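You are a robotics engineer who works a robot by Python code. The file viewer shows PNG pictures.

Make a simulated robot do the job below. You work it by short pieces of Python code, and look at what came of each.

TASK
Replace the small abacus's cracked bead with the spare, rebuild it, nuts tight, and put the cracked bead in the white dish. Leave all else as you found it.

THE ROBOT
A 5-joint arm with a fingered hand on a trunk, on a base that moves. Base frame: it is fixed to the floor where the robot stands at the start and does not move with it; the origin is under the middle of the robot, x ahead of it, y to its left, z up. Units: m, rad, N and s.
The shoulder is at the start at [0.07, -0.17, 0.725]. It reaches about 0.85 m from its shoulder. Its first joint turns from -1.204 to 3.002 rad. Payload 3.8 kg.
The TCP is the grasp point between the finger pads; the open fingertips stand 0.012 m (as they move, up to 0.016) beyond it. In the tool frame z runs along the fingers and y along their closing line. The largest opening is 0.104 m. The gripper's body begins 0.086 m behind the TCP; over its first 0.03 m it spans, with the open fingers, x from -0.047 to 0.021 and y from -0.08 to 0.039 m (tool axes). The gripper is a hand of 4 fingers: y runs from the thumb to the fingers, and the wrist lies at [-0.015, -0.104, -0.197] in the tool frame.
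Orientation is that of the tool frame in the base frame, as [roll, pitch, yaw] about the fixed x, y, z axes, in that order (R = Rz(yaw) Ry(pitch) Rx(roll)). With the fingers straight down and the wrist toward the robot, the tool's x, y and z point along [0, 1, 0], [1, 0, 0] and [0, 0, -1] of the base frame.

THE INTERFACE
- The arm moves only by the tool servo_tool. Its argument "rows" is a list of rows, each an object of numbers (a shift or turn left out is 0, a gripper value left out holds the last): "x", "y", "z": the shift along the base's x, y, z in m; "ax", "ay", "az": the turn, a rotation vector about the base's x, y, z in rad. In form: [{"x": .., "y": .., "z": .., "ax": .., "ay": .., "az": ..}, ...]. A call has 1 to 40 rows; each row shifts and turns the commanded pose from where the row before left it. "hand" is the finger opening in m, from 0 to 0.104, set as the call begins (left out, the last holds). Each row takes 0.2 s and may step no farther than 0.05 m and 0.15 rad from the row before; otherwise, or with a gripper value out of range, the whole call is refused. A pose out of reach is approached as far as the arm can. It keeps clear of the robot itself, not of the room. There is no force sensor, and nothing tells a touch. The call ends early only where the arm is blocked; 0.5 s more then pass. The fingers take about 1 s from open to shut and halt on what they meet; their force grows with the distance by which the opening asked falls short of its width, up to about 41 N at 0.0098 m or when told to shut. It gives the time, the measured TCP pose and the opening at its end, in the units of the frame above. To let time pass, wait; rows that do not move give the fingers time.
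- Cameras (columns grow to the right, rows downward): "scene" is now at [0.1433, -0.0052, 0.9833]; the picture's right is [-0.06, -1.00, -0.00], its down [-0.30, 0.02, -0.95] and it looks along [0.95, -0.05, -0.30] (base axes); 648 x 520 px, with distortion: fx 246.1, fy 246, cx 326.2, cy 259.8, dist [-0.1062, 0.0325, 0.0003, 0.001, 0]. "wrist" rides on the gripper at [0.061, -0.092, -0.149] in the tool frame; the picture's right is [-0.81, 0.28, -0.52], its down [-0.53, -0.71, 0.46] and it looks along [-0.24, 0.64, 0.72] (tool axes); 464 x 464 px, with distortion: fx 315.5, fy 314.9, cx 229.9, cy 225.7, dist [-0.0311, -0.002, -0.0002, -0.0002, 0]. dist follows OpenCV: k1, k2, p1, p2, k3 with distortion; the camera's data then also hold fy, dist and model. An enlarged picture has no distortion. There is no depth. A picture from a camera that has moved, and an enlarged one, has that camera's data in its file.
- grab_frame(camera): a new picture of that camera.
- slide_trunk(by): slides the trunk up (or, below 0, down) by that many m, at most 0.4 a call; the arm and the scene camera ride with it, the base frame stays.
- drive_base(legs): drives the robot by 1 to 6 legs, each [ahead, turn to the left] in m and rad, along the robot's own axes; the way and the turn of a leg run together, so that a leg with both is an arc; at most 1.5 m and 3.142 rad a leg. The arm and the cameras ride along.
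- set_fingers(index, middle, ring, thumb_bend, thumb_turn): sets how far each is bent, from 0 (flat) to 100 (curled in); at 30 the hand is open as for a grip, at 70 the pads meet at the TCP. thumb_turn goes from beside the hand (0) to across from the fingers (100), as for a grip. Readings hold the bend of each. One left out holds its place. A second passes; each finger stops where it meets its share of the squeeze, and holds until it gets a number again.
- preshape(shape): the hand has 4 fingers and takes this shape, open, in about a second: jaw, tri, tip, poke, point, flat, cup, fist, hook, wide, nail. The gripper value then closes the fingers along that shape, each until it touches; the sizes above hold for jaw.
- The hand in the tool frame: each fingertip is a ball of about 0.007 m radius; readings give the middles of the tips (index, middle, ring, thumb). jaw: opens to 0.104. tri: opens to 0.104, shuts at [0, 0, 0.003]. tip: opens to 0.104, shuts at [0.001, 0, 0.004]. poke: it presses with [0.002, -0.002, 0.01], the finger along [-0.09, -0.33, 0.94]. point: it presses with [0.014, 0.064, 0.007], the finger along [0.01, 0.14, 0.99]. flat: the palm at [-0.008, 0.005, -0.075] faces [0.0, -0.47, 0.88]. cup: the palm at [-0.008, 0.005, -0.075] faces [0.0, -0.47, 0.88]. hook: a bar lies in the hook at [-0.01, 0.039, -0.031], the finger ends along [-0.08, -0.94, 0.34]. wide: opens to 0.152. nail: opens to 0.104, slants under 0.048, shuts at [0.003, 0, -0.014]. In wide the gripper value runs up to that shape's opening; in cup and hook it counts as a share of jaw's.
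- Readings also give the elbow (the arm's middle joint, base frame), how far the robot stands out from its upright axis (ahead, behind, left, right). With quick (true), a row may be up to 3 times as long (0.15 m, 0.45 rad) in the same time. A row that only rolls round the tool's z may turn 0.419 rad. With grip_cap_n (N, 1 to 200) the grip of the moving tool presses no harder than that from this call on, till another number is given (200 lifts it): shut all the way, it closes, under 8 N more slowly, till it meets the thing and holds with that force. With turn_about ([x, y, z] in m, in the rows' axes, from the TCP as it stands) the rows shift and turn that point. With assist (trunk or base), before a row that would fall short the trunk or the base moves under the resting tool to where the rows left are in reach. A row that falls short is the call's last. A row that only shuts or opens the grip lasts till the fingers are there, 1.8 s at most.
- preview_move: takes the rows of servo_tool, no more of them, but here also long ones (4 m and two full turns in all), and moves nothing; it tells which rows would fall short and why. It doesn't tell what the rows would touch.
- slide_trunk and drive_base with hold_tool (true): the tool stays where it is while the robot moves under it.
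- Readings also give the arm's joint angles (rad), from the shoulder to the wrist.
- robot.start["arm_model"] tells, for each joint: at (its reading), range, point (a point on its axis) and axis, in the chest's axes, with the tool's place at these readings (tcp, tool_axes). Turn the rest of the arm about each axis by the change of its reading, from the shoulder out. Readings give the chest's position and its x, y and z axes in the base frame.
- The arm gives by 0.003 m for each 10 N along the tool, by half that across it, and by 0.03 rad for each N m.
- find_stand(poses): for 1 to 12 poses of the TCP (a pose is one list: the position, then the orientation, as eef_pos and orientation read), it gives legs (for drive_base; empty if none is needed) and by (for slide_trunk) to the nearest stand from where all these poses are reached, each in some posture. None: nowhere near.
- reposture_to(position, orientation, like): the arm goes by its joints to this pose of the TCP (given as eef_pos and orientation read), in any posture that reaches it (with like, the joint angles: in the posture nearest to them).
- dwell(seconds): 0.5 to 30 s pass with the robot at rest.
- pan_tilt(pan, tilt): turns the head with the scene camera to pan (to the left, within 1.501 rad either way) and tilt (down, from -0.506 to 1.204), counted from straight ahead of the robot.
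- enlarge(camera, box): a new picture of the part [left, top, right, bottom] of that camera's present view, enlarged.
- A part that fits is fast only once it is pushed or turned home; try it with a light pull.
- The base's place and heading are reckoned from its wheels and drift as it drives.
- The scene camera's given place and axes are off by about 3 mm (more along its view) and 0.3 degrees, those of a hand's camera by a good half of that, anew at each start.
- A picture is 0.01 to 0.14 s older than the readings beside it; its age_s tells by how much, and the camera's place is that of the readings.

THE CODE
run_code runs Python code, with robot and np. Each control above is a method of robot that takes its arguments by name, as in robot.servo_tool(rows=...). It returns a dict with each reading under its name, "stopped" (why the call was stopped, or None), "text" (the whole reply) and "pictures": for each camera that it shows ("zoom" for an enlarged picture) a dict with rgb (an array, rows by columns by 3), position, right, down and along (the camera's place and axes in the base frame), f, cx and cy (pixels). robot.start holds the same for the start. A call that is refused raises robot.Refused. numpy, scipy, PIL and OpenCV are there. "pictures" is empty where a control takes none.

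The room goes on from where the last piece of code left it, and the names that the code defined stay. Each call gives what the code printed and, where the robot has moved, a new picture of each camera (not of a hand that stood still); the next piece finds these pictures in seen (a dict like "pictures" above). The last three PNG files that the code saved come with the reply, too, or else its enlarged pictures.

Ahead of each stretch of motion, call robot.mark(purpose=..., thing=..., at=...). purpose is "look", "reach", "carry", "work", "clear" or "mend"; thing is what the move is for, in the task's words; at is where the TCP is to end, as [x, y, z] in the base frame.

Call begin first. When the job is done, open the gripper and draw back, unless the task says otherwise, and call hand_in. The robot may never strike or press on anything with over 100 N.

Request:
begin()

```text
The code runs in /workdir/runs/start0.
time: 0.0
eef_pos: [0.5969, 0.0444, 0.9444]
orientation: [-3.141, 0.0, 1.572]
opening: 0.1034
shape: jaw
bend: [30.0, 30.0, 30.0, 30.0, 97.0]
fingertips: [[0.0064, 0.058, 0.0025], [-0.0109, 0.0589, 0.0043], [-0.0282, 0.0583, -0.0002], [0.0, -0.0593, 0.0021]]
joint angles: [2.217, -0.326, 0.0, 0.276, 0.0, -1.847, 0.326]
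elbow: [0.309, -0.0577, 0.942]
trunk travel left (down, up): [-0.177, 0.763]
robot x, y, heading: [-0.0059, 0.0002, -0.001]
stands out: [0.673, 0.272, 0.309, 0.309]
chest position: [-0.0003, -0.0017, 0.7241]
chest axes: [[1.0, 0.0, 0.0], [0.0, 1.0, 0.0001], [0.0, -0.0001, 1.0]]
head pan, tilt: [-0.056, 0.302]
at 0 s; pictures: scene, wrist
```

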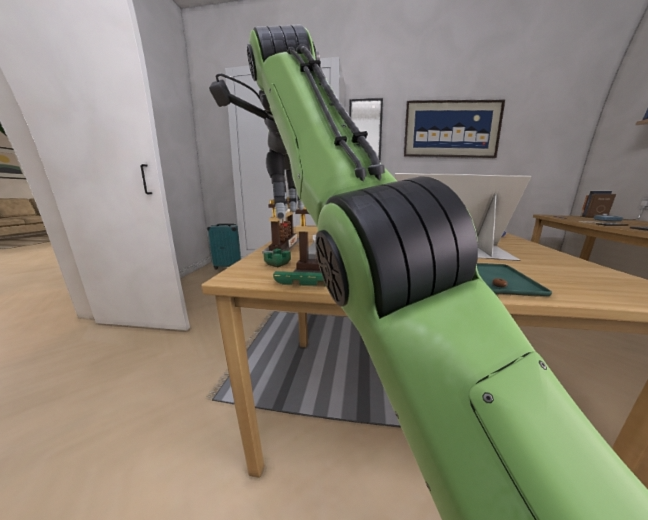

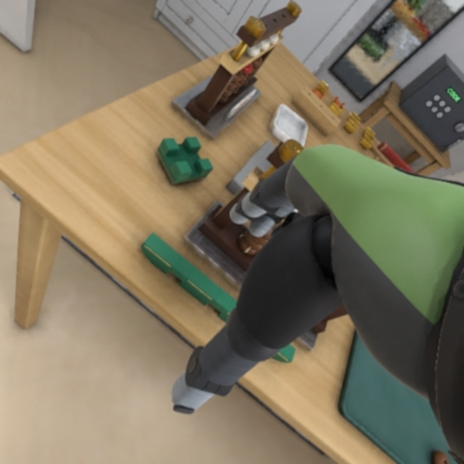

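```python
import json
from PIL import Image
print(robot.start.keys())
print(json.dumps(robot.start['arm_model'],indent=0,default=str)[:3000])
for k,v in robot.start['pictures'].items():
    print(k,{a:b for a,b in v.items() if a!='rgb'})
r=robot.enlarge(camera='scene',box=[230,180,350,300])
Image.fromarray(r['pictures']['zoom']['rgb']).save('a.png')
print({a:b for a,b in r['pictures']['zoom'].items() if a!='rgb'}, r['pictures']['zoom']['rgb'].shape)
r=robot.enlarge(camera='wrist',box=[140,0,400,260])
Image.fromarray(r['pictures']['zoom']['rgb']).save('b.png')
r=robot.enlarge(camera='scene',box=[440,200,580,320])
Image.fromarray(r['pictures']['zoom']['rgb']).save('c.png')
```

```text
dict_keys(['stopped', 'text', 'time', 'eef_pos', 'orientation', 'opening', 'shape', 'bend', 'fingertips', 'joint angles', 'elbow', 'trunk travel left (down, up)', 'robot x, y, heading', 'stands out', 'chest position', 'chest axes', 'head pan, tilt', 'pictures', 'arm_model'])
{
"at": [
2.21639,
-0.32638,
0.0,
0.27611,
0.0,
-1.84673,
0.32638
],
"range": [
[
-1.15192,
2.96706
],
[
-0.40143,
2.56563
],
[
0.0,
0.0
],
[
0.03491,
2.51327
],
[
0.0,
0.0
],
[
-2.00713,
2.00713
],
[
-3.00197,
3.00197
]
],
"point": [
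[
0.07,
-0.1004,
0.0001
],
[
0.07,
-0.1695,
0.0001
],
[
0.147,
-0.1369,
0.0581
],
[
0.309,
-0.0607,
0.2172
],
[
0.3834,
-0.0301,
0.2686
],
[
0.4921,
0.0294,
0.4162
],
[
0.5252,
0.0294,
0.3723
]
],
"axis": [
[
0.0,
-1.0,
0.0001
],
[
0.6017,
0.0,
-0.7987
],
[
0.0,
0.0,
0.0
],
[
0.2561,
-0.9472,
0.193
],
[
0.0,
0.0,
0.0
],
[
0.2561,
-0.9472,
0.193
],
[
0.6019,
0.0,
-0.7986
]
],
"slides": [
false,
false,
false,
false,
false,
false,
false
],
"tcp": [
0.5966,
0.0444,
0.219
],
"tool_axes": [
[
-0.0001,
1.0,
0.0
],
[
1.0,
0.0001,
0.0001
],
[
0.0001,
0.0,
-1.0
]
]
}
scene {'position': array([ 0.1433, -0.0052,  0.9833]), 'right': array([-5.510e-02, -9.985e-01, -1.000e-04]), 'down': array([-0.2964,  0.0164, -0.9549]), 'along': array([ 0.9535, -0.0526, -0.2969]), 'f': 246.1, 'cx': 326.2, 'cy': 259.8, 'fy': 246.0, 'dist': array([-0.1062,  0.0325,  0.0003,  0.001 ,  0.    ]), 'model': 'radial', 'age_s': 0.036}
wrist {'position': array([0.5054, 0.1063, 1.0931]), 'right': array([ 0.2756, -0.8107,  0.5165]), 'down': array([-0.7136, -0.5326, -0.455 ]), 'along': array([ 0.644 , -0.2432, -0.7253]), 'f': 315.5, 'cx': 229.9, 'cy': 225.7, 'fy': 314.9, 'dist': array([-0.0311, -0.002 , -0.0002, -0.0002,  0.    ]), 'model': 'radial', 'age_s': 0.047}
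{'position': array([ 0.1433, -0.0052,  0.9833]), 'right': array([-5.510e-02, -9.985e-01, -1.000e-04]), 'down': array([-0.2964,  0.0164, -0.9549]), 'along': array([ 0.9535, -0.0526, -0.2969]), 'f': 1038.5, 'cx': 482.1, 'cy': 346.6, 'age_s': 0.036} (520, 648, 3)
at 0 s; pictures: a.png, b.png, c.png
```

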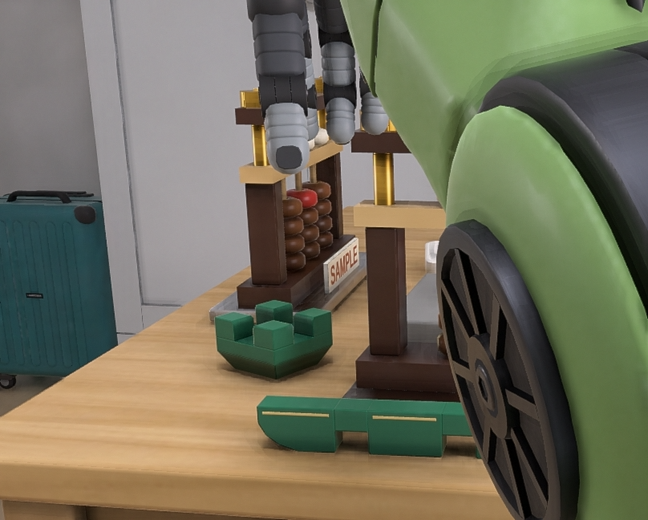

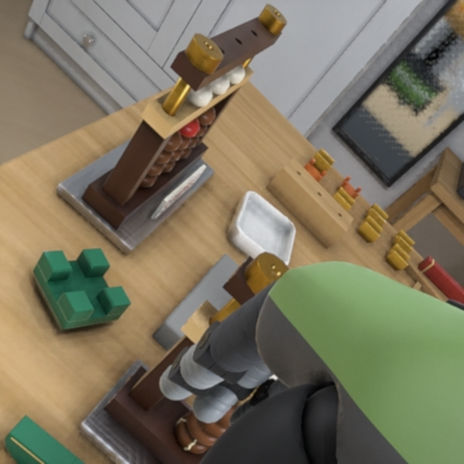

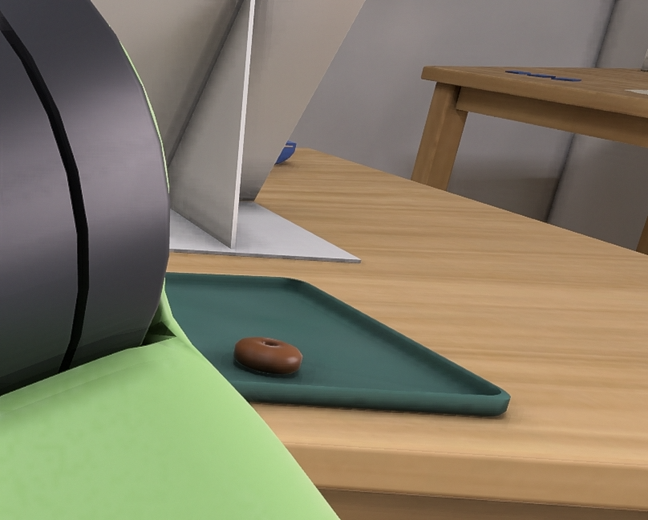

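```python
import cv2
from scipy.spatial.transform import Rotation as Rot
from scipy.optimize import least_squares
np.set_printoptions(precision=4,suppress=True,linewidth=150)
def ray(p,u,v):
    if 'dist' in p and p.get('dist') is not None:
        K=np.array([[p['f'],0,p['cx']],[0,p.get('fy',p['f']),p['cy']],[0,0,1]])
        xy=cv2.undistortPointsIter(np.array([[[u,v]]],float),K,np.array(p['dist'],float),None,None,(3,100,1e-9))[0,0]
    else:
        xy=[(u-p['cx'])/p['f'],(v-p['cy'])/p.get('fy',p['f'])]
    d=np.array(p['right'])*xy[0]+np.array(p['down'])*xy[1]+np.array(p['along'])
    return np.array(p['position'],float),d/np.linalg.norm(d)
def onz(p,u,v,z):
    o,d=ray(p,u,v); return o+d*(z-o[2])/d[2]
def proj(p,X):
    X=np.atleast_2d(np.array(X,float))-np.array(p['position'])
    x=X@np.array(p['right']);y=X@np.array(p['down']);z=X@np.array(p['along'])
    x=x/z;y=y/z
    if p.get('dist') is not None:
        k1,k2,p1,p2,k3=p['dist'];r2=x*x+y*y;s=1+k1*r2+k2*r2*r2+k3*r2**3
        x,y=x*s+2*p1*x*y+p2*(r2+2*x*x),y*s+p1*(r2+2*y*y)+2*p2*x*y
    return np.squeeze(np.stack([x*p['f']+p['cx'],y*p.get('fy',p['f'])+p['cy']],-1))
def tri(*obs):
    A=np.zeros((3,3));b=np.zeros(3);rs=[]
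    for p,u,v in obs:
        o,d=ray(p,u,v);M=np.eye(3)-np.outer(d,d);A+=M;b+=M@o;rs.append((o,M))
    X=np.linalg.solve(A,b)
    return X,[round(float(np.linalg.norm(M@(X-o))),4) for o,M in rs]
S0=robot.start['pictures']['scene'];W0=robot.start['pictures']['wrist']
print('table corner',tri((S0,203,285),(W0,0,156)))
print('foot',onz(S0,256,477,0))
for n,(u,v) in dict(bead=(500,283),greenL=(274,280),green2=(277,260),trayc=(551,294),edgeR=(640,313)).items():
    print(n,onz(S0,u,v,0.75))
AM=robot.start['arm_model']
print(robot.start['text'])
help(robot.preview_move)
```

```text
table corner (array([0.7128, 0.2722, 0.7452]), [0.0003, 0.0003])
foot [ 0.7038  0.2161 -0.    ]
bead [ 0.6699 -0.4766  0.75  ]
greenL [0.7274 0.0953 0.75  ]
green2 [0.8992 0.1108 0.75  ]
trayc [ 0.5971 -0.5523  0.75  ]
edgeR [ 0.5051 -0.646   0.75  ]
time: 0.0
eef_pos: [0.5969, 0.0444, 0.9444]
orientation: [-3.141, 0.0, 1.572]
opening: 0.1034
shape: jaw
bend: [30.0, 30.0, 30.0, 30.0, 97.0]
fingertips: [[0.0064, 0.058, 0.0025], [-0.0109, 0.0589, 0.0043], [-0.0282, 0.0583, -0.0002], [0.0, -0.0593, 0.0021]]
joint angles: [2.217, -0.326, 0.0, 0.276, 0.0, -1.847, 0.326]
elbow: [0.309, -0.0577, 0.942]
trunk travel left (down, up): [-0.177, 0.763]
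robot x, y, heading: [-0.0059, 0.0002, -0.001]
stands out: [0.673, 0.272, 0.309, 0.309]
chest position: [-0.0003, -0.0017, 0.7241]
chest axes: [[1.0, 0.0, 0.0], [0.0, 1.0, 0.0001], [0.0, -0.0001, 1.0]]
head pan, tilt: [-0.056, 0.302]
Help on function call in module __main__:

call(**given)
at 0 s; pictures: none, as the robot has not moved
```

```python
AT=np.array(AM['at']);PT=np.array(AM['point']);AX=np.array(AM['axis']);RG=np.array(AM['range'])
J=[0,1,3,5,6]
T0=np.eye(4);T0[:3,:3]=np.array(AM['tool_axes']).T;T0[:3,3]=AM['tcp']
print(T0)
u_,_,v_=np.linalg.svd(T0[:3,:3]);T0[:3,:3]=u_@v_
def fk(q5,full=False):
    T=np.eye(4);pts=[]
    for k,j in enumerate(J):
        pts.append(T[:3,:3]@PT[j]+T[:3,3])
        R=Rot.from_rotvec(AX[j]/np.linalg.norm(AX[j])*(q5[k]-AT[j])).as_matrix()
        E=np.eye(4);E[:3,:3]=R;E[:3,3]=PT[j]-R@PT[j];T=T@E
    T=T@T0
    return (T,np.array(pts)) if full else T
def Rdown(yaw): # yaw=0: tool y along base +x
    return Rot.from_euler('z',yaw).as_matrix()@np.array([[0,1,0],[1,0,0],[0,0,-1.]]).T
LO=RG[J,0];HI=RG[J,1]
def ik_xyR(x,y,R,q0=None):
    def f(q):
        T=fk(q);return np.r_[T[0,3]-x,T[1,3]-y,0.3*Rot.from_matrix(T[:3,:3]@R.T).as_rotvec()]
    best=[]
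    for s in ([q0] if q0 is not None else [AT[J],[1.2,0,1.2,-1.5,0],[0.8,0.5,1.5,-1.2,-0.5],[1.5,1,1,-1,-1]]):
        r=least_squares(f,np.clip(s,LO+1e-3,HI-1e-3),bounds=(LO,HI))
        best.append((r.cost,r.x))
    best.sort(key=lambda a:a[0]);c,q=best[0]
    return np.sqrt(2*c),q,fk(q)[2,3]
for yaw in [-0.6,-0.3,0,0.3,0.6,1.0,1.57]:
    print('yaw',yaw)
    for x in [0.4,0.5,0.6]:
        print('  x',x,end=' ')
        for y in [-0.5,-0.4,-0.3,-0.2,-0.1,0,0.1]:
            e,q,z=ik_xyR(x,y,Rdown(yaw))
            print(f'{y}:'+(f'z={z:+.2f}' if e<1e-3 else f'  e{e:.2f}'),end=' | ')
        print()
```

```text
[[-0.0001  1.      0.0001  0.5966]
 [ 1.      0.0001  0.      0.0444]
 [ 0.      0.0001 -1.      0.219 ]
 [ 0.      0.      0.      1.    ]]
yaw -0.6
  x 0.4 -0.5:  e0.02 | -0.4:z=-0.62 | -0.3:z=-0.42 | -0.2:  e0.04 | -0.1:  e0.11 | 0:  e0.10 | 0.1:  e0.10 | 
  x 0.5 -0.5:  e0.03 | -0.4:z=-0.62 | -0.3:z=-0.35 | -0.2:  e0.05 | -0.1:  e0.09 | 0:  e0.07 | 0.1:  e0.07 | 
  x 0.6 -0.5:z=+0.05 | -0.4:z=-0.55 | -0.3:  e0.01 | -0.2:  e0.06 | -0.1:  e0.10 | 0:  e0.09 | 0.1:  e0.08 | 
yaw -0.3
  x 0.4 -0.5:  e0.06 | -0.4:  e0.03 | -0.3:z=-0.69 | -0.2:  e0.01 | -0.1:  e0.07 | 0:  e0.06 | 0.1:  e0.07 | 
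  x 0.5 -0.5:  e0.03 | -0.4:  e0.03 | -0.3:z=-0.72 | -0.2:  e0.01 | -0.1:  e0.04 | 0:  e0.02 | 0.1:  e0.03 | 
  x 0.6 -0.5:z=+0.12 | -0.4:  e0.01 | -0.3:z=-0.64 | -0.2:  e0.02 | -0.1:  e0.05 | 0:  e0.04 | 0.1:  e0.04 | 
yaw 0
  x 0.4 -0.5:z=-0.42 | -0.4:  e0.07 | -0.3:  e0.05 | -0.2:  e0.01 | -0.1:  e0.02 | 0:  e0.05 | 0.1:  e0.08 | 
  x 0.5 -0.5:z=+0.20 | -0.4:  e0.02 | -0.3:  e0.02 | -0.2:  e0.01 | -0.1:  e0.01 | 0:  e0.02 | 0.1:  e0.03 | 
  x 0.6 -0.5:  e0.01 | -0.4:z=+0.19 | -0.3:z=+0.24 | -0.2:z=+0.26 | -0.1:z=+0.25 | 0:z=+0.23 | 0.1:  e0.01 | 
yaw 0.3
  x 0.4 -0.5:z=-0.41 | -0.4:  e0.05 | -0.3:  e0.06 | -0.2:  e0.06 | -0.1:  e0.00 | 0:  e0.00 | 0.1:  e0.03 | 
  x 0.5 -0.5:  e0.01 | -0.4:  e0.01 | -0.3:  e0.03 | -0.2:  e0.05 | -0.1:  e0.01 | 0:  e0.00 | 0.1:  e0.04 | 
  x 0.6 -0.5:  e0.05 | -0.4:  e0.04 | -0.3:  e0.04 | -0.2:  e0.05 | -0.1:  e0.01 | 0:  e0.00 | 0.1:  e0.02 | 
yaw 0.6
  x 0.4 -0.5:z=-0.39 | -0.4:  e0.08 | -0.3:  e0.10 | -0.2:  e0.10 | -0.1:  e0.03 | 0:  e0.01 | 0.1:  e0.00 | 
  x 0.5 -0.5:  e0.05 | -0.4:  e0.05 | -0.3:  e0.07 | -0.2:  e0.10 | -0.1:  e0.04 | 0:z=-0.38 | 0.1:z=-0.64 | 
  x 0.6 -0.5:  e0.09 | -0.4:  e0.08 | -0.3:  e0.09 | -0.2:  e0.10 | -0.1:  e0.06 | 0:  e0.01 | 0.1:z=-0.55 | 
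yaw 1.0
  x 0.4 -0.5:  e0.11 | -0.4:  e0.14 | -0.3:  e0.17 | -0.2:  e0.13 | -0.1:  e0.07 | 0:  e0.05 | 0.1:  e0.04 | 
  x 0.5 -0.5:  e0.09 | -0.4:  e0.11 | -0.3:  e0.14 | -0.2:  e0.14 | -0.1:  e0.09 | 0:  e0.04 | 0.1:  e0.04 | 
  x 0.6 -0.5:  e0.13 | -0.4:  e0.13 | -0.3:  e0.14 | -0.2:  e0.15 | -0.1:  e0.10 | 0:  e0.06 | 0.1:  e0.04 | 
yaw 1.57
  x 0.4 -0.5:  e0.15 | -0.4:  e0.21 | -0.3:  e0.22 | -0.2:  e0.16 | -0.1:  e0.11 | 0:  e0.07 | 0.1:  e0.08 | 
  x 0.5 -0.5:  e0.13 | -0.4:  e0.16 | -0.3:  e0.20 | -0.2:  e0.17 | -0.1:  e0.12 | 0:  e0.08 | 0.1:  e0.08 | 
  x 0.6 -0.5:  e0.14 | -0.4:  e0.15 | -0.3:  e0.17 | -0.2:  e0.18 | -0.1:  e0.14 | 0:  e0.11 | 0.1:  e0.10 |
at 0 s; pictures: none, as the robot has not moved
```

```python
for rows in ([{'az':0.1}]*5,[{'az':-0.1}]*5,[{'y':-0.04}]*8,[{'x':-0.03}]*5,[{'z':0.03}]*5,[{'z':-0.03}]*5,[{'y':-0.04,'az':-0.07}]*8):
    r=robot.preview_move(rows=rows);print(rows[0],len(rows),'\n',r['text'],'\n')
print(r.keys())
r=robot.find_stand(poses=[[0.8,0.0,0.93,-np.pi,0,np.pi/2]]);print(r['text'])
r=robot.find_stand(poses=[[0.8,0.0,0.93,-np.pi,0,np.pi/2+a] for a in (-0.5,0,0.5)]);print(r['text'])
```

```text
{'az': 0.1} 5 
 would fall short: row 1, 2, 3, 4, 5 (row 1: the arm is stretched; short by 0.002 m and 0.052 rad; no clear posture reaches the last pose from here; with assist the robot looks for a place from which the rows are in reach)
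fingertips at the last pose, as now bent (base frame): [[0.645, 0.077, 0.941], [0.654, 0.063, 0.94], [0.662, 0.048, 0.944], [0.545, 0.016, 0.942]] 

{'az': -0.1} 5 
 would fall short: row 1, 2, 3, 4, 5 (row 1: the arm would meet the robot's body; short by 0.0 m and 0.087 rad; no clear posture reaches the last pose from here; with assist the robot looks for a place from which the rows are in reach)
fingertips at the last pose, as now bent (base frame): [[0.65, 0.022, 0.941], [0.643, 0.006, 0.94], [0.635, -0.009, 0.944], [0.545, 0.073, 0.942]] 

{'y': -0.04} 8 
 would fall short: row 1, 2, 3, 4, 6, 7, 8 (row 1: the arm is stretched; short by 0.031 m and 0.0 rad; no clear posture reaches the last pose from here; with assist the robot looks for a place from which the rows are in reach)
fingertips at the last pose, as now bent (base frame): [[0.655, -0.27, 0.941], [0.656, -0.287, 0.94], [0.656, -0.304, 0.944], [0.538, -0.276, 0.942]] 

{'x': -0.03} 5 
 would fall short: row 1, 2, 3, 4, 5 (row 1: the arm is stretched; short by 0.028 m and 0.0 rad; no clear posture reaches the last pose from here; with assist the robot looks for a place from which the rows are in reach)
fingertips at the last pose, as now bent (base frame): [[0.505, 0.05, 0.941], [0.506, 0.033, 0.94], [0.506, 0.016, 0.944], [0.388, 0.044, 0.942]] 

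{'z': 0.03} 5 
 would fall short: row 1, 2, 3, 4, 5 (row 1: the arm is stretched; short by 0.029 m and 0.0 rad; the last pose is in reach with the trunk moved by 0.15 m; with assist the robot looks for a place from which the rows are in reach)
fingertips at the last pose, as now bent (base frame): [[0.655, 0.05, 1.091], [0.656, 0.033, 1.09], [0.656, 0.016, 1.094], [0.538, 0.044, 1.092]] 

{'z': -0.03} 5 
 would fall short: row 1, 2, 3, 4, 5 (row 1: the arm is stretched; short by 0.028 m and 0.0 rad; the last pose is in reach with the trunk moved by -0.15 m; with assist the robot looks for a place from which the rows are in reach)
fingertips at the last pose, as now bent (base frame): [[0.655, 0.05, 0.791], [0.656, 0.033, 0.79], [0.656, 0.016, 0.794], [0.538, 0.044, 0.792]] 

{'y': -0.04, 'az': -0.07} 8 
 would fall short: row 1, 2, 3, 4, 5, 6, 7, 8 (row 1: the arm is stretched; short by 0.031 m and 0.052 rad; no clear posture reaches the last pose from here; with assist the robot looks for a place from which the rows are in reach)
fingertips at the last pose, as now bent (base frame): [[0.649, -0.301, 0.941], [0.641, -0.316, 0.94], [0.632, -0.331, 0.944], [0.547, -0.244, 0.942]] 

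dict_keys(['stopped', 'text', 'would fall short', 'fingertips at the last pose, as now bent (base frame)', 'pictures'])
legs: [[0.0, 0.785], [0.2121, 0.0], [0.0, -0.785]]
by: 0.3
legs: None
by: None
at 0 s; pictures: scene, wrist
```

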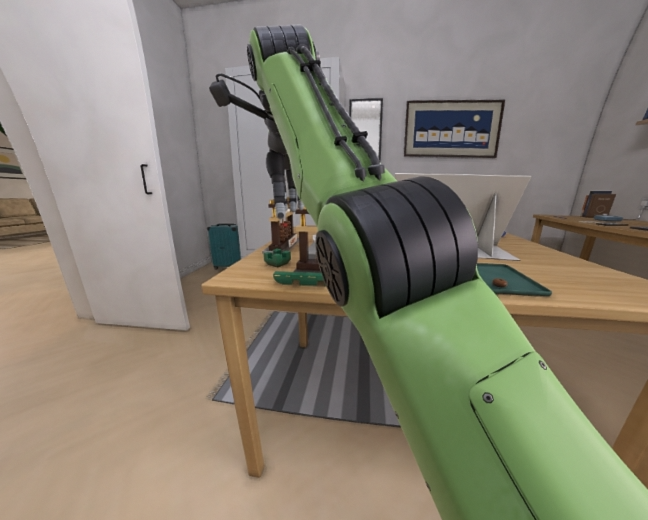

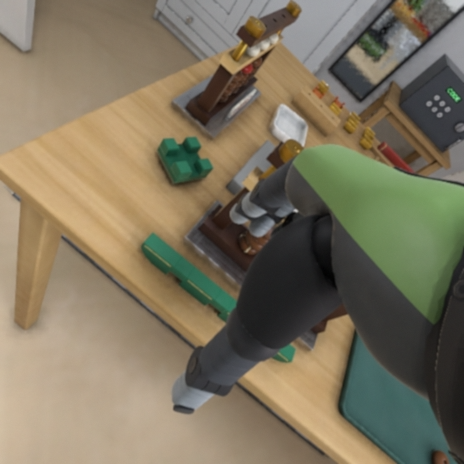

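```python
def save(p,name): Image.fromarray(p['rgb']).save(name)
def zoom(cam,box,name=None):
    p=robot.enlarge(camera=cam,box=[int(round(b)) for b in box])['pictures']['zoom']
    if name: save(p,name)
    return p
robot.mark(purpose='look',thing='small abacus',at=[0.597,0.044,1.244])
r=robot.slide_trunk(by=0.30);print(r['text'])
r=robot.pan_tilt(pan=-0.1,tilt=0.62);print(r['text'])
```

```text
time: 3.9
eef_pos: [0.5975, 0.0441, 1.2432]
orientation: [-3.141, 0.0, 1.572]
opening: 0.1034
shape: jaw
bend: [30.0, 30.0, 30.0, 30.0, 97.0]
fingertips: [[0.0064, 0.058, 0.0025], [-0.0109, 0.0589, 0.0043], [-0.0282, 0.0583, -0.0002], [0.0, -0.0593, 0.0021]]
joint angles: [2.217, -0.326, 0.0, 0.274, 0.0, -1.845, 0.326]
elbow: [0.3087, -0.0574, 1.2428]
trunk travel left (down, up): [-0.477, 0.463]
robot x, y, heading: [-0.0059, 0.0002, -0.001]
stands out: [0.673, 0.272, 0.309, 0.309]
chest position: [0.0003, 0.0007, 1.0254]
chest axes: [[1.0, 0.0, 0.0], [0.0, 1.0, 0.0001], [0.0, -0.0001, 1.0]]
head pan, tilt: [-0.056, 0.302]
time: 5.1
eef_pos: [0.5973, 0.0438, 1.2435]
orientation: [3.141, 0.0, 1.572]
opening: 0.1034
shape: jaw
bend: [30.0, 30.0, 30.0, 30.0, 97.0]
fingertips: [[0.0064, 0.058, 0.0025], [-0.0109, 0.0589, 0.0043], [-0.0282, 0.0583, -0.0002], [0.0, -0.0593, 0.0021]]
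joint angles: [2.218, -0.326, 0.0, 0.274, 0.0, -1.845, 0.326]
elbow: [0.3087, -0.0574, 1.2428]
trunk travel left (down, up): [-0.477, 0.463]
robot x, y, heading: [-0.0059, 0.0002, -0.001]
stands out: [0.673, 0.272, 0.309, 0.309]
chest position: [0.0004, 0.0007, 1.0255]
chest axes: [[1.0, 0.0, -0.0001], [0.0, 1.0, 0.0001], [0.0001, -0.0001, 1.0]]
head pan, tilt: [-0.101, 0.62]
at 5 s; pictures: scene, wrist
```

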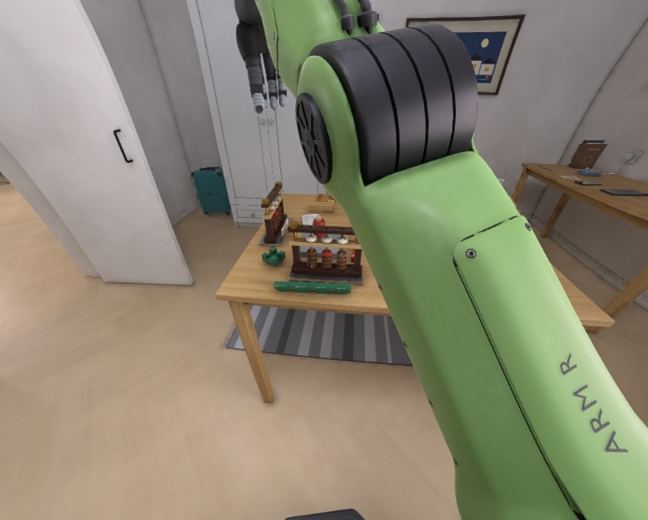

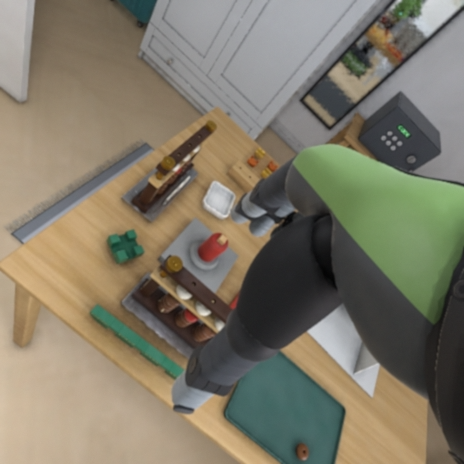

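```python
S1=seen['scene'];W1=seen['wrist']
Z1=zoom('scene',[270,205,375,300],'a.png')
Z1w=zoom('wrist',[115,225,265,375],'b.png')
Z1b=zoom('scene',[250,170,350,250],'c.png')
```

```text
at 5 s; pictures: a.png, b.png, c.png
```

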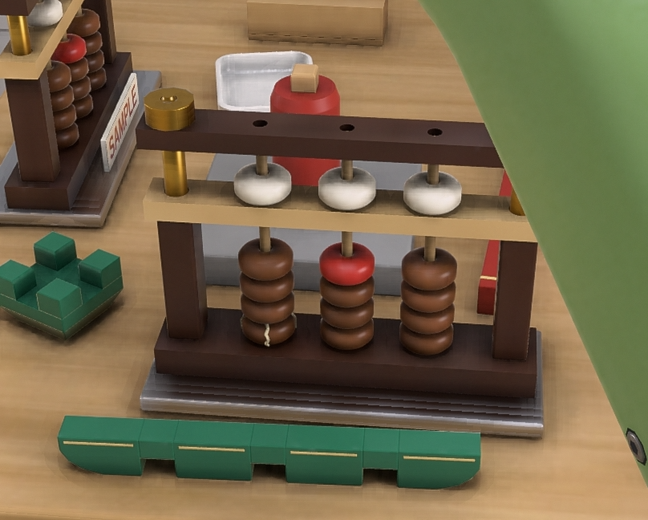

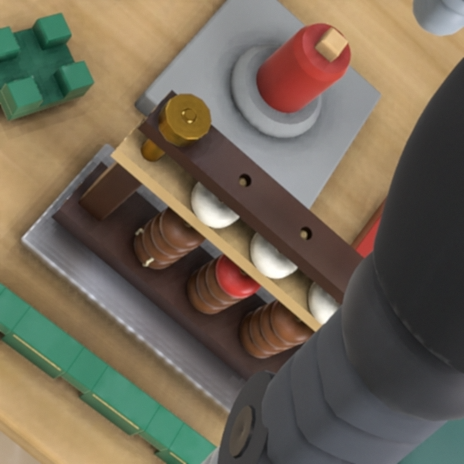

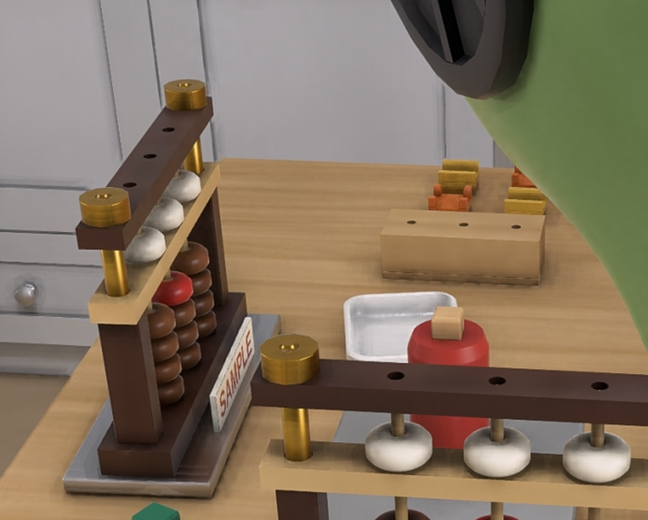

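```python
Za=zoom('scene',[286,214,326,246],'a.png')
Zb=zoom('wrist',[155,245,205,295],'b.png')
Zc=zoom('wrist',[210,264,410,464],'c.png')
print(Za['f'],Zb['f'])
```

```text
3558.9 2909.1
at 5 s; pictures: a.png, b.png, c.png
```

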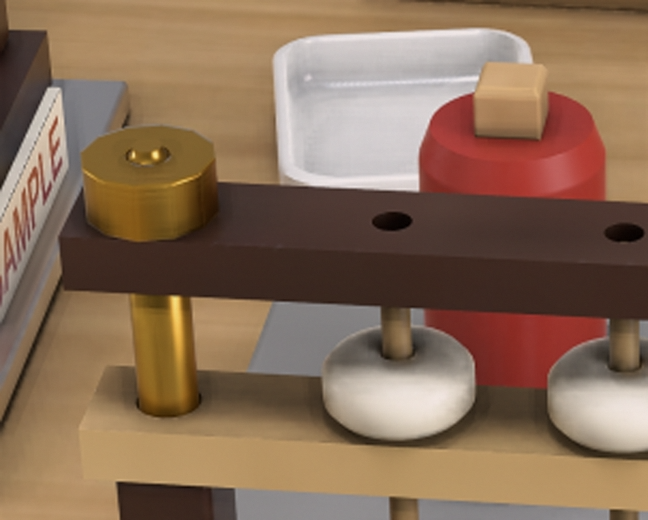

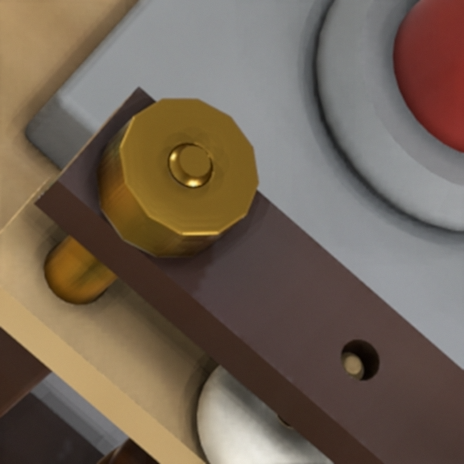

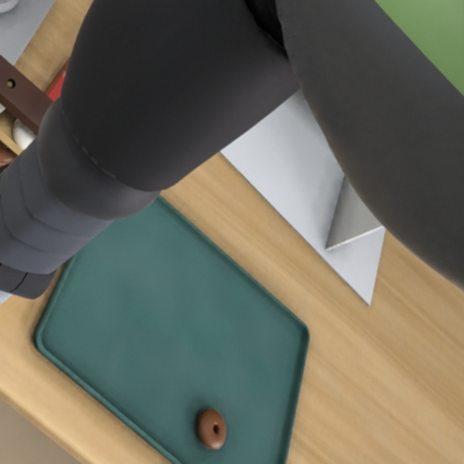

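```python
nutL=tri((Za,148,153),(Zb,192,163));print('nutL top',nutL)
print('hole1',tri((Za,392,221),(Zb,360,360)))
print('bar corner FL top',tri((Za,60,234),(Zb,36,203)))
print('hole1b',tri((Z1,260,123),(Z1w,244,180)),'hole2',tri((Z1,347,127),(Z1w,306,234)))
print('beam FL top',tri((Z1,144,203),(Z1w,111,154)))
print('plate FL top',tri((Z1,140,398),(Z1w,23,240)))
print('red top',tri((Z1,305,68),(Z1w,333,42)))
zt=nutL[0][2]
print('nut dia',np.linalg.norm(onz(Za,82,155,zt)-onz(Za,216,157,zt)))
print('stud dia',np.linalg.norm(onz(Za,130,153,zt)-onz(Za,166,153,zt)))
print('spare',tri((Zc,216,429),(S0,500.5,280.5)))
for n,(u,v) in dict(trayFL=(36,345),trayBR=(309,330)).items(): print(n,onz(Zc,u,v,0.755))
print('dish',tri((W1,219,200),(Z1b,403,328)))
```

```text
nutL top (array([0.7789, 0.0188, 0.9322]), [0.0011, 0.0011])
hole1 (array([ 0.7679, -0.0284,  0.9204]), [0.0011, 0.0011])
bar corner FL top (array([0.7611, 0.0379, 0.924 ]), [0.0005, 0.0005])
hole1b (array([ 0.7676, -0.0281,  0.9206]), [0.0008, 0.0008]) hole2 (array([ 0.757 , -0.0736,  0.9216]), [0.0011, 0.0011])
beam FL top (array([0.7636, 0.0378, 0.8769]), [0.0005, 0.0005])
plate FL top (array([0.7377, 0.0481, 0.7628]), [0.0009, 0.0009])
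red top (array([ 0.9224, -0.0625,  0.8766]), [0.0001, 0.0001])
nut dia 0.026546699264300137
stud dia 0.007114016410956391
spare (array([ 0.6313, -0.4422,  0.7736]), [0.0003, 0.0003])
trayFL [ 0.6344 -0.2446  0.755 ]
trayBR [ 0.7652 -0.5781  0.755 ]
dish (array([ 1.1168, -0.0445,  0.772 ]), [0.0006, 0.0006])
at 5 s; pictures: none, as the robot has not moved
```

```python
def ang(a,b): d=b-a;return np.degrees(np.arctan2(d[0],-d[1])),np.linalg.norm(d)
print(ang(onz(Z1,144,203,.877),onz(Z1,530,221,.877)),ang(onz(Z1,140,398,.763),onz(Z1,543,424,.763)),ang(onz(Z1,260,123,.921),onz(Z1,435,132,.921)))
print('partition',onz(S0,188,330,0),onz(S0,80,318,0),onz(S1,193,285,0),onz(S1,100,278,0))
print('table corners',onz(S1,217,294,.745),onz(S1,615,321,.745),onz(S1,279,194,.745))
for q in ([np.pi/2,0,0.8,-0.927-0.8,0],[np.pi/2,0,0.3,-np.pi/2-0.3,0]):
    T,P=fk(q,True);print(T,'\n',P)
def state(r):
    return dict(p=np.array(r['eef_pos']),R=Rot.from_euler('xyz',r['orientation']).as_matrix(),q=np.array(r['joint angles'])[J],c=np.array(r['chest position']),Rc=np.array(r['chest axes']).T)
st=state(robot.pan_tilt(pan=-0.101,tilt=0.62)) if False else None
q0=np.array([2.218,-0.326,0.274,-1.845,0.326])
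def rows_from_q(qs,Rc=np.eye(3)):
    Ts=[fk(q) for q in qs];rows=[]
    for A,B in zip(Ts[:-1],Ts[1:]):
        d=Rc@(B[:3,3]-A[:3,3]);w=Rc@Rot.from_matrix(B[:3,:3]@A[:3,:3].T).as_rotvec()
        rows.append(dict(zip(['x','y','z','ax','ay','az'],map(float,np.r_[d,w]))))
    return rows
q1=np.array([1.45,0.1,0.8,-1.6,0.0])
print(fk(q1))
r=robot.preview_move(rows=rows_from_q(np.linspace(q0,q1,14)));print(r['text'])
```

```text
(np.float64(-10.811884800589128), np.float64(0.20803595405076056)) (np.float64(-11.43648301505947), np.float64(0.23007885651605167)) (np.float64(-11.933529889988296), np.float64(0.0924635763053682))
partition [1.663  0.9044 0.    ] [1.8403 1.8848 0.    ] [1.6509 0.8959 0.    ] [1.8147 1.7647 0.    ]
table corners [0.7021 0.2678 0.745 ] [ 0.4707 -0.8584  0.745 ] [1.5292 0.1264 0.745 ]
[[-0.      1.     -0.0019  0.7323]
 [ 1.      0.     -0.     -0.1545]
 [-0.     -0.0019 -1.      0.015 ]
 [ 0.      0.      0.      1.    ]] 
 [[ 0.07   -0.1004  0.0001]
 [ 0.07   -0.1695  0.0001]
 [ 0.4094 -0.1695  0.0297]
 [ 0.6282 -0.1695  0.2124]
 [ 0.6612 -0.1695  0.1685]]
[[-0.      0.7987 -0.6017  0.6538]
 [ 1.     -0.     -0.     -0.1545]
 [-0.     -0.6017 -0.7987 -0.1352]
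 [ 0.      0.      0.      1.    ]] 
 [[ 0.07   -0.1004  0.0001]
 [ 0.07   -0.1695  0.0001]
 [ 0.4094 -0.1695  0.0297]
 [ 0.689  -0.1695  0.0852]
 [ 0.689  -0.1695  0.0302]]
[[ 0.0991  0.9951  0.0037  0.7531]
 [ 0.995  -0.099  -0.0125 -0.2231]
 [-0.0121  0.0049 -0.9999 -0.0529]
 [ 0.      0.      0.      1.    ]]
every row is in reach
fingertips at the last pose, as now bent (base frame): [[0.811, -0.223, 0.969], [0.811, -0.24, 0.968], [0.809, -0.257, 0.972], [0.694, -0.217, 0.969]]
at 5 s; pictures: scene, wrist
```

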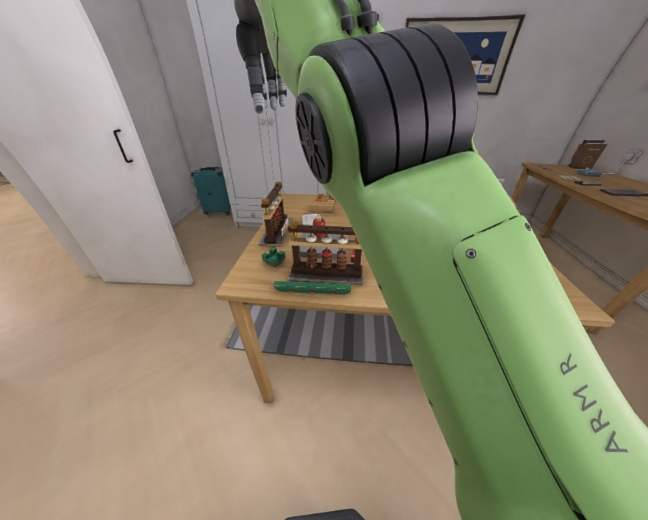

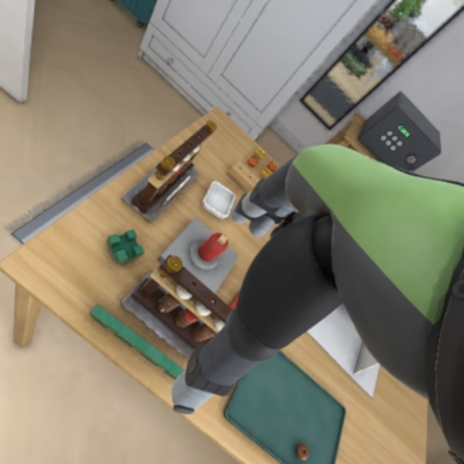

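```python
LOG=[]
def upd(r):
    global ST,LAST
    LAST=r;ST=state(r);LOG.append(dict(ST,bend=r.get('bend'),tips=r.get('fingertips'),shape=r.get('shape'),op=r.get('opening'),t=r['time']))
    return r
def brief(r):
    print('t',r['time'],'stopped',r['stopped'],'p',r['eef_pos'],'o',r['orientation'],'q',np.array(r['joint angles'])[J],'op',r['opening'],'bend',r['bend'],'chest',r['chest position'])
robot.mark(purpose='reach',thing='small abacus nuts',at=[0.74,0.135,1.243])
r=upd(robot.drive_base(legs=[[0,0.985],[0.257,0],[0,-1.185]]));print(r['text'])
```

```text
time: 12.4
eef_pos: [0.7422, 0.145, 1.2434]
orientation: [3.141, 0.0, 1.382]
opening: 0.1034
shape: jaw
bend: [30.0, 30.0, 30.0, 30.0, 97.0]
fingertips: [[0.0064, 0.058, 0.0025], [-0.0109, 0.0589, 0.0043], [-0.0282, 0.0583, -0.0002], [0.0, -0.0593, 0.0021]]
joint angles: [2.217, -0.326, 0.0, 0.278, 0.0, -1.848, 0.326]
elbow: [0.4433, 0.0974, 1.2421]
trunk travel left (down, up): [-0.477, 0.463]
robot x, y, heading: [0.1492, 0.2086, -0.19]
stands out: [0.673, 0.272, 0.309, 0.309]
chest position: [0.1476, 0.2125, 1.0241]
chest axes: [[0.9824, -0.1869, -0.0001], [0.1869, 0.9824, -0.0002], [0.0001, 0.0002, 1.0]]
head pan, tilt: [-0.101, 0.62]
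at 12 s; pictures: scene, wrist
```

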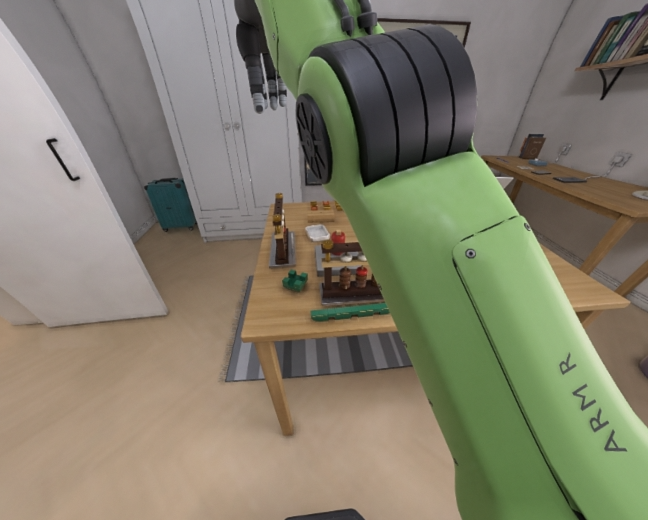

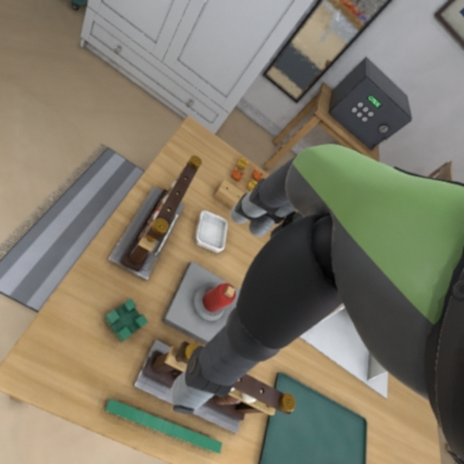

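```python
S2=seen['scene'];W2=seen['wrist']
Z2=zoom('scene',[305,225,395,305],'a.png')
Z2w=zoom('wrist',[160,310,310,460],'b.png')
print(S2['position'],S1['position'],S2['along'],S1['along'])
print(proj(Z2,nutL[0]),proj(Z2w,nutL[0]),proj(Z2w,[0.7415,-0.166,0.932]))
```

```text
[0.2819 0.1785 1.2535] [ 0.1374 -0.0089  1.2536] [ 0.7804 -0.2317 -0.5808] [ 0.81   -0.0816 -0.5807]
[198.765  118.2099] [113.6444 139.6001] [398.2753 291.3559]
at 12 s; pictures: a.png, b.png
```

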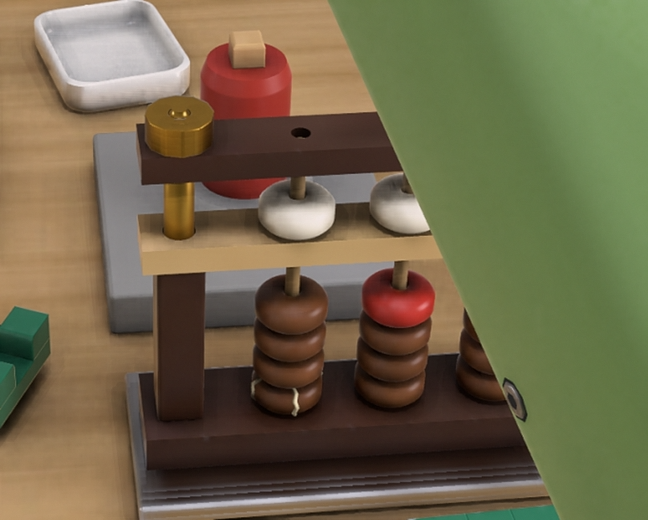

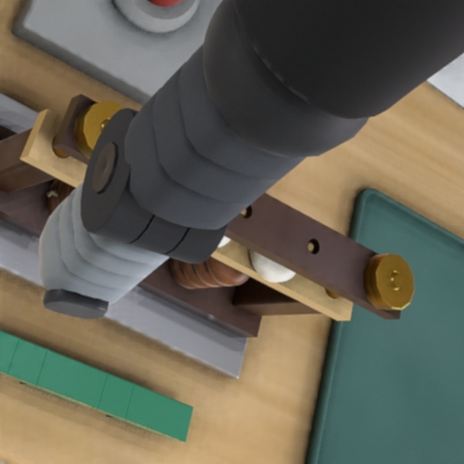

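```python
nL=onz(Z2,179,110,0.932);nR=onz(Z2w,396,280,0.932);print(nL,nR,ang(nL,nR))
def Rz(a): return Rot.from_euler('z',a).as_matrix()
HEAD=-0.19
def chest_from(st=None):
    st=st or ST
    T=fk(st['q']);return st['p']-Rz(HEAD)@T[:3,3]
CH=chest_from();print('chest',CH)
def fkw(q,ch=None):
    T=fk(q);R=Rz(HEAD);return (CH if ch is None else ch)+R@T[:3,3],R@T[:3,:3]
def ik(p,vec_tool,vec_world,q0,pt=(0,0,0),ch=None):
    vt=np.array(vec_tool,float);vt/=np.linalg.norm(vt);vw=np.array(vec_world,float);vw/=np.linalg.norm(vw);pt=np.array(pt,float)
    def f(q):
        P,R=fkw(q,ch);return np.r_[P+R@pt-p,0.2*(R@vt-vw)]
    r=least_squares(f,np.clip(q0,LO+1e-4,HI-1e-4),bounds=(LO,HI),xtol=1e-12,ftol=1e-12,gtol=1e-12)
    return r.x,float(np.sqrt(2*r.cost))
DOWN=np.array([0,0,-1.]);ZT=np.array([0,0,1.]);YT=np.array([0,1.,0])
def mkrows(qs): return rows_from_q(qs,Rz(HEAD))
def smooth(n): s=np.linspace(0,1,n+1);return s*s*(3-2*s)
qa,e=ik(nL+[0,0,0.075],ZT,DOWN,[1.3,-0.1,0.9,-1.6,0]);print(qa,e,Rot.from_matrix(fkw(qa)[1]).as_euler('xyz'))
qs=[ST['q']+(qa-ST['q'])*s for s in smooth(12)]
print(np.array([fkw(q)[0] for q in qs]))
rows=mkrows(qs);print(robot.preview_move(rows=rows)['text'])
```

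```text
[0.7873 0.0243 0.932 ] [ 0.7468 -0.1643  0.932 ] (np.float64(-12.121959093824216), np.float64(0.19291395244205178))
chest [0.1483 0.2142 1.0236]
[ 1.3223 -0.1555  1.3155 -1.996  -0.0632] 2.653970928442792e-16 [-3.1416  0.      1.5821]
[[0.7422 0.145  1.2434]
 [0.7452 0.1432 1.2403]
 [0.7533 0.1378 1.2312]
 [0.7645 0.1292 1.2163]
 [0.7766 0.1176 1.1959]
 [0.7877 0.1035 1.1704]
 [0.7959 0.0878 1.1411]
 [0.8003 0.0718 1.1097]
 [0.8005 0.0566 1.0786]
 [0.7976 0.0434 1.0504]
 [0.793  0.0332 1.0276]
 [0.789  0.0266 1.0125]
 [0.7873 0.0243 1.007 ]]
every row is in reach
fingertips at the last pose, as now bent (base frame): [[0.846, 0.031, 1.004], [0.847, 0.014, 1.003], [0.847, -0.003, 1.007], [0.729, 0.023, 1.005]]
at 12 s; pictures: scene, wrist
```

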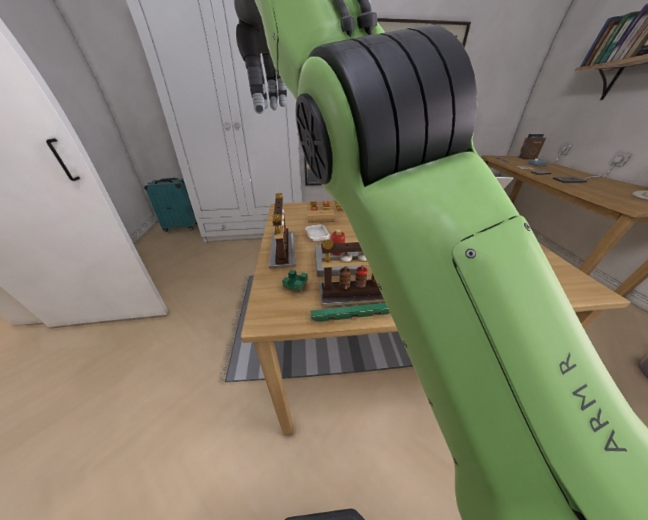

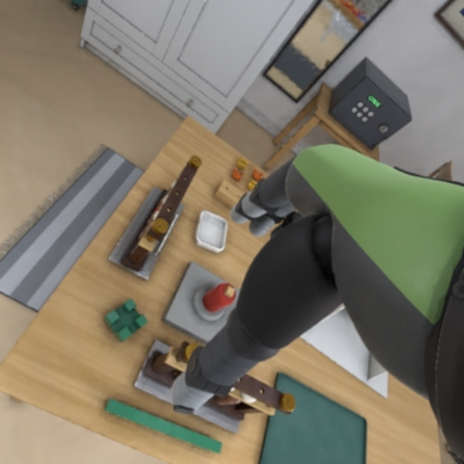

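```python
robot.mark(purpose='reach',thing='left nut',at=[0.787,0.024,0.995])
r=upd(robot.slide_trunk(by=0.08));brief(r)
r=upd(robot.preshape(shape='tip'));brief(r);print(r['fingertips'])
CH=chest_from();print(CH)
qa,e=ik(nL+[0,0,0.063],ZT,DOWN,[1.3,-0.1,0.9,-1.6,0]);print(qa,e)
qs=[ST['q']+(qa-ST['q'])*s for s in smooth(14)]
rows=mkrows(qs);t=robot.preview_move(rows=rows)['text'];print(t)
if t.startswith('every'):
    r=upd(robot.servo_tool(rows=rows,hand=0.046));print(r['text']);print(fkw(ST['q'])[0],fkw(qa)[0])
```

```text
t 13.9 stopped None p [0.7438, 0.1448, 1.323] o [-3.139, 0.0, 1.386] q [ 2.217 -0.326  0.276 -1.848  0.325] op 0.1034 bend [30.0, 30.0, 30.0, 30.0, 97.0] chest [0.1481, 0.2136, 1.1039]
t 14.8 stopped None p [0.7423, 0.1443, 1.3236] o [3.141, 0.0, 1.384] q [ 2.218 -0.325  0.274 -1.845  0.325] op 0.0978 bend [31.0, 92.0, 93.0, 30.0, 97.0] chest [0.1479, 0.2137, 1.104]
[[0.0001, 0.0575, 0.0021], [-0.009, -0.0034, -0.046], [-0.0253, -0.0061, -0.0518], [0.0, -0.0593, 0.0021]]
[0.148  0.2142 1.104 ]
[ 1.0903 -0.1599  1.4461 -1.8997 -0.1225] 9.808959645802595e-15
every row is in reach
fingertips at the last pose, as now bent (base frame): [[0.846, 0.027, 0.993], [0.784, 0.015, 1.042], [0.782, -0.001, 1.05], [0.728, 0.021, 0.993]]
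time: 18.7
eef_pos: [0.7888, 0.025, 0.9955]
orientation: [-3.141, 0.0, 1.625]
opening: 0.0447
shape: tip
bend: [52.0, 93.0, 95.0, 53.0, 100.0]
fingertips: [[0.0004, 0.0295, 0.0036], [-0.0092, -0.0042, -0.0469], [-0.025, -0.0068, -0.0572], [-0.0001, -0.0313, 0.0033]]
joint angles: [1.089, -0.161, 0.0, 1.449, 0.0, -1.901, -0.124]
elbow: [0.4976, 0.0294, 0.9757]
joints allow a turn about the tool's z of: [0.0, 0.0]
trunk travel left (down, up): [-0.557, 0.383]
robot x, y, heading: [0.1492, 0.2086, -0.188]
stands out: [0.714, 0.272, 0.309, 0.309]
chest position: [0.1479, 0.2136, 1.104]
chest axes: [[0.9826, -0.1859, -0.0001], [0.1859, 0.9826, 0.0001], [0.0001, -0.0001, 1.0]]
head pan, tilt: [-0.101, 0.62]
[0.7868 0.0249 0.9949] [0.7873 0.0243 0.995 ]
at 19 s; pictures: scene, wrist
```

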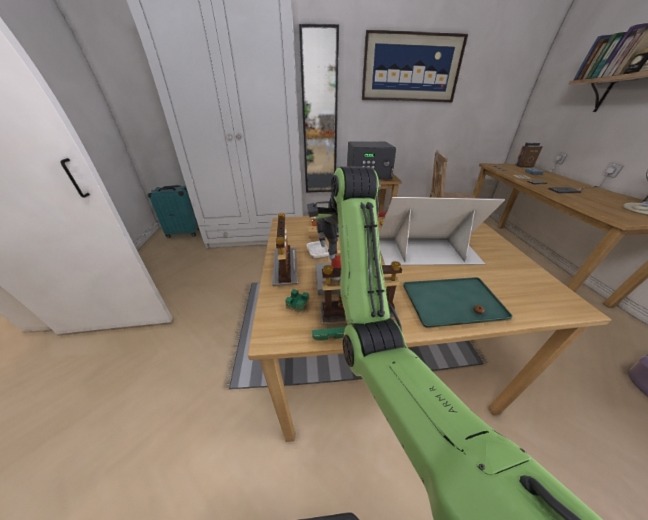

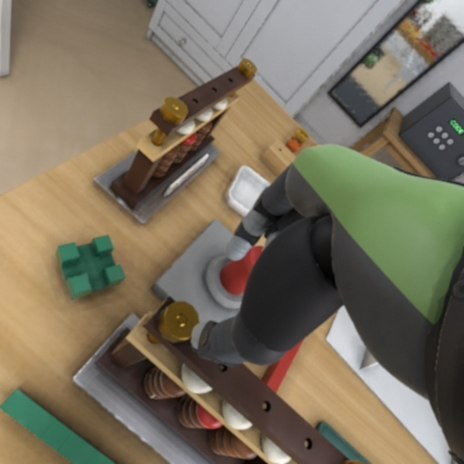

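```python
S3=seen['scene'];W3=seen['wrist']
Z3=zoom('scene',[305,235,415,325],'a.png')
Z3w=zoom('wrist',[120,270,240,390],'b.png')
Z3t=zoom('scene',[395,250,535,350],'c.png')
```

```text
at 19 s; pictures: a.png, b.png, c.png
```

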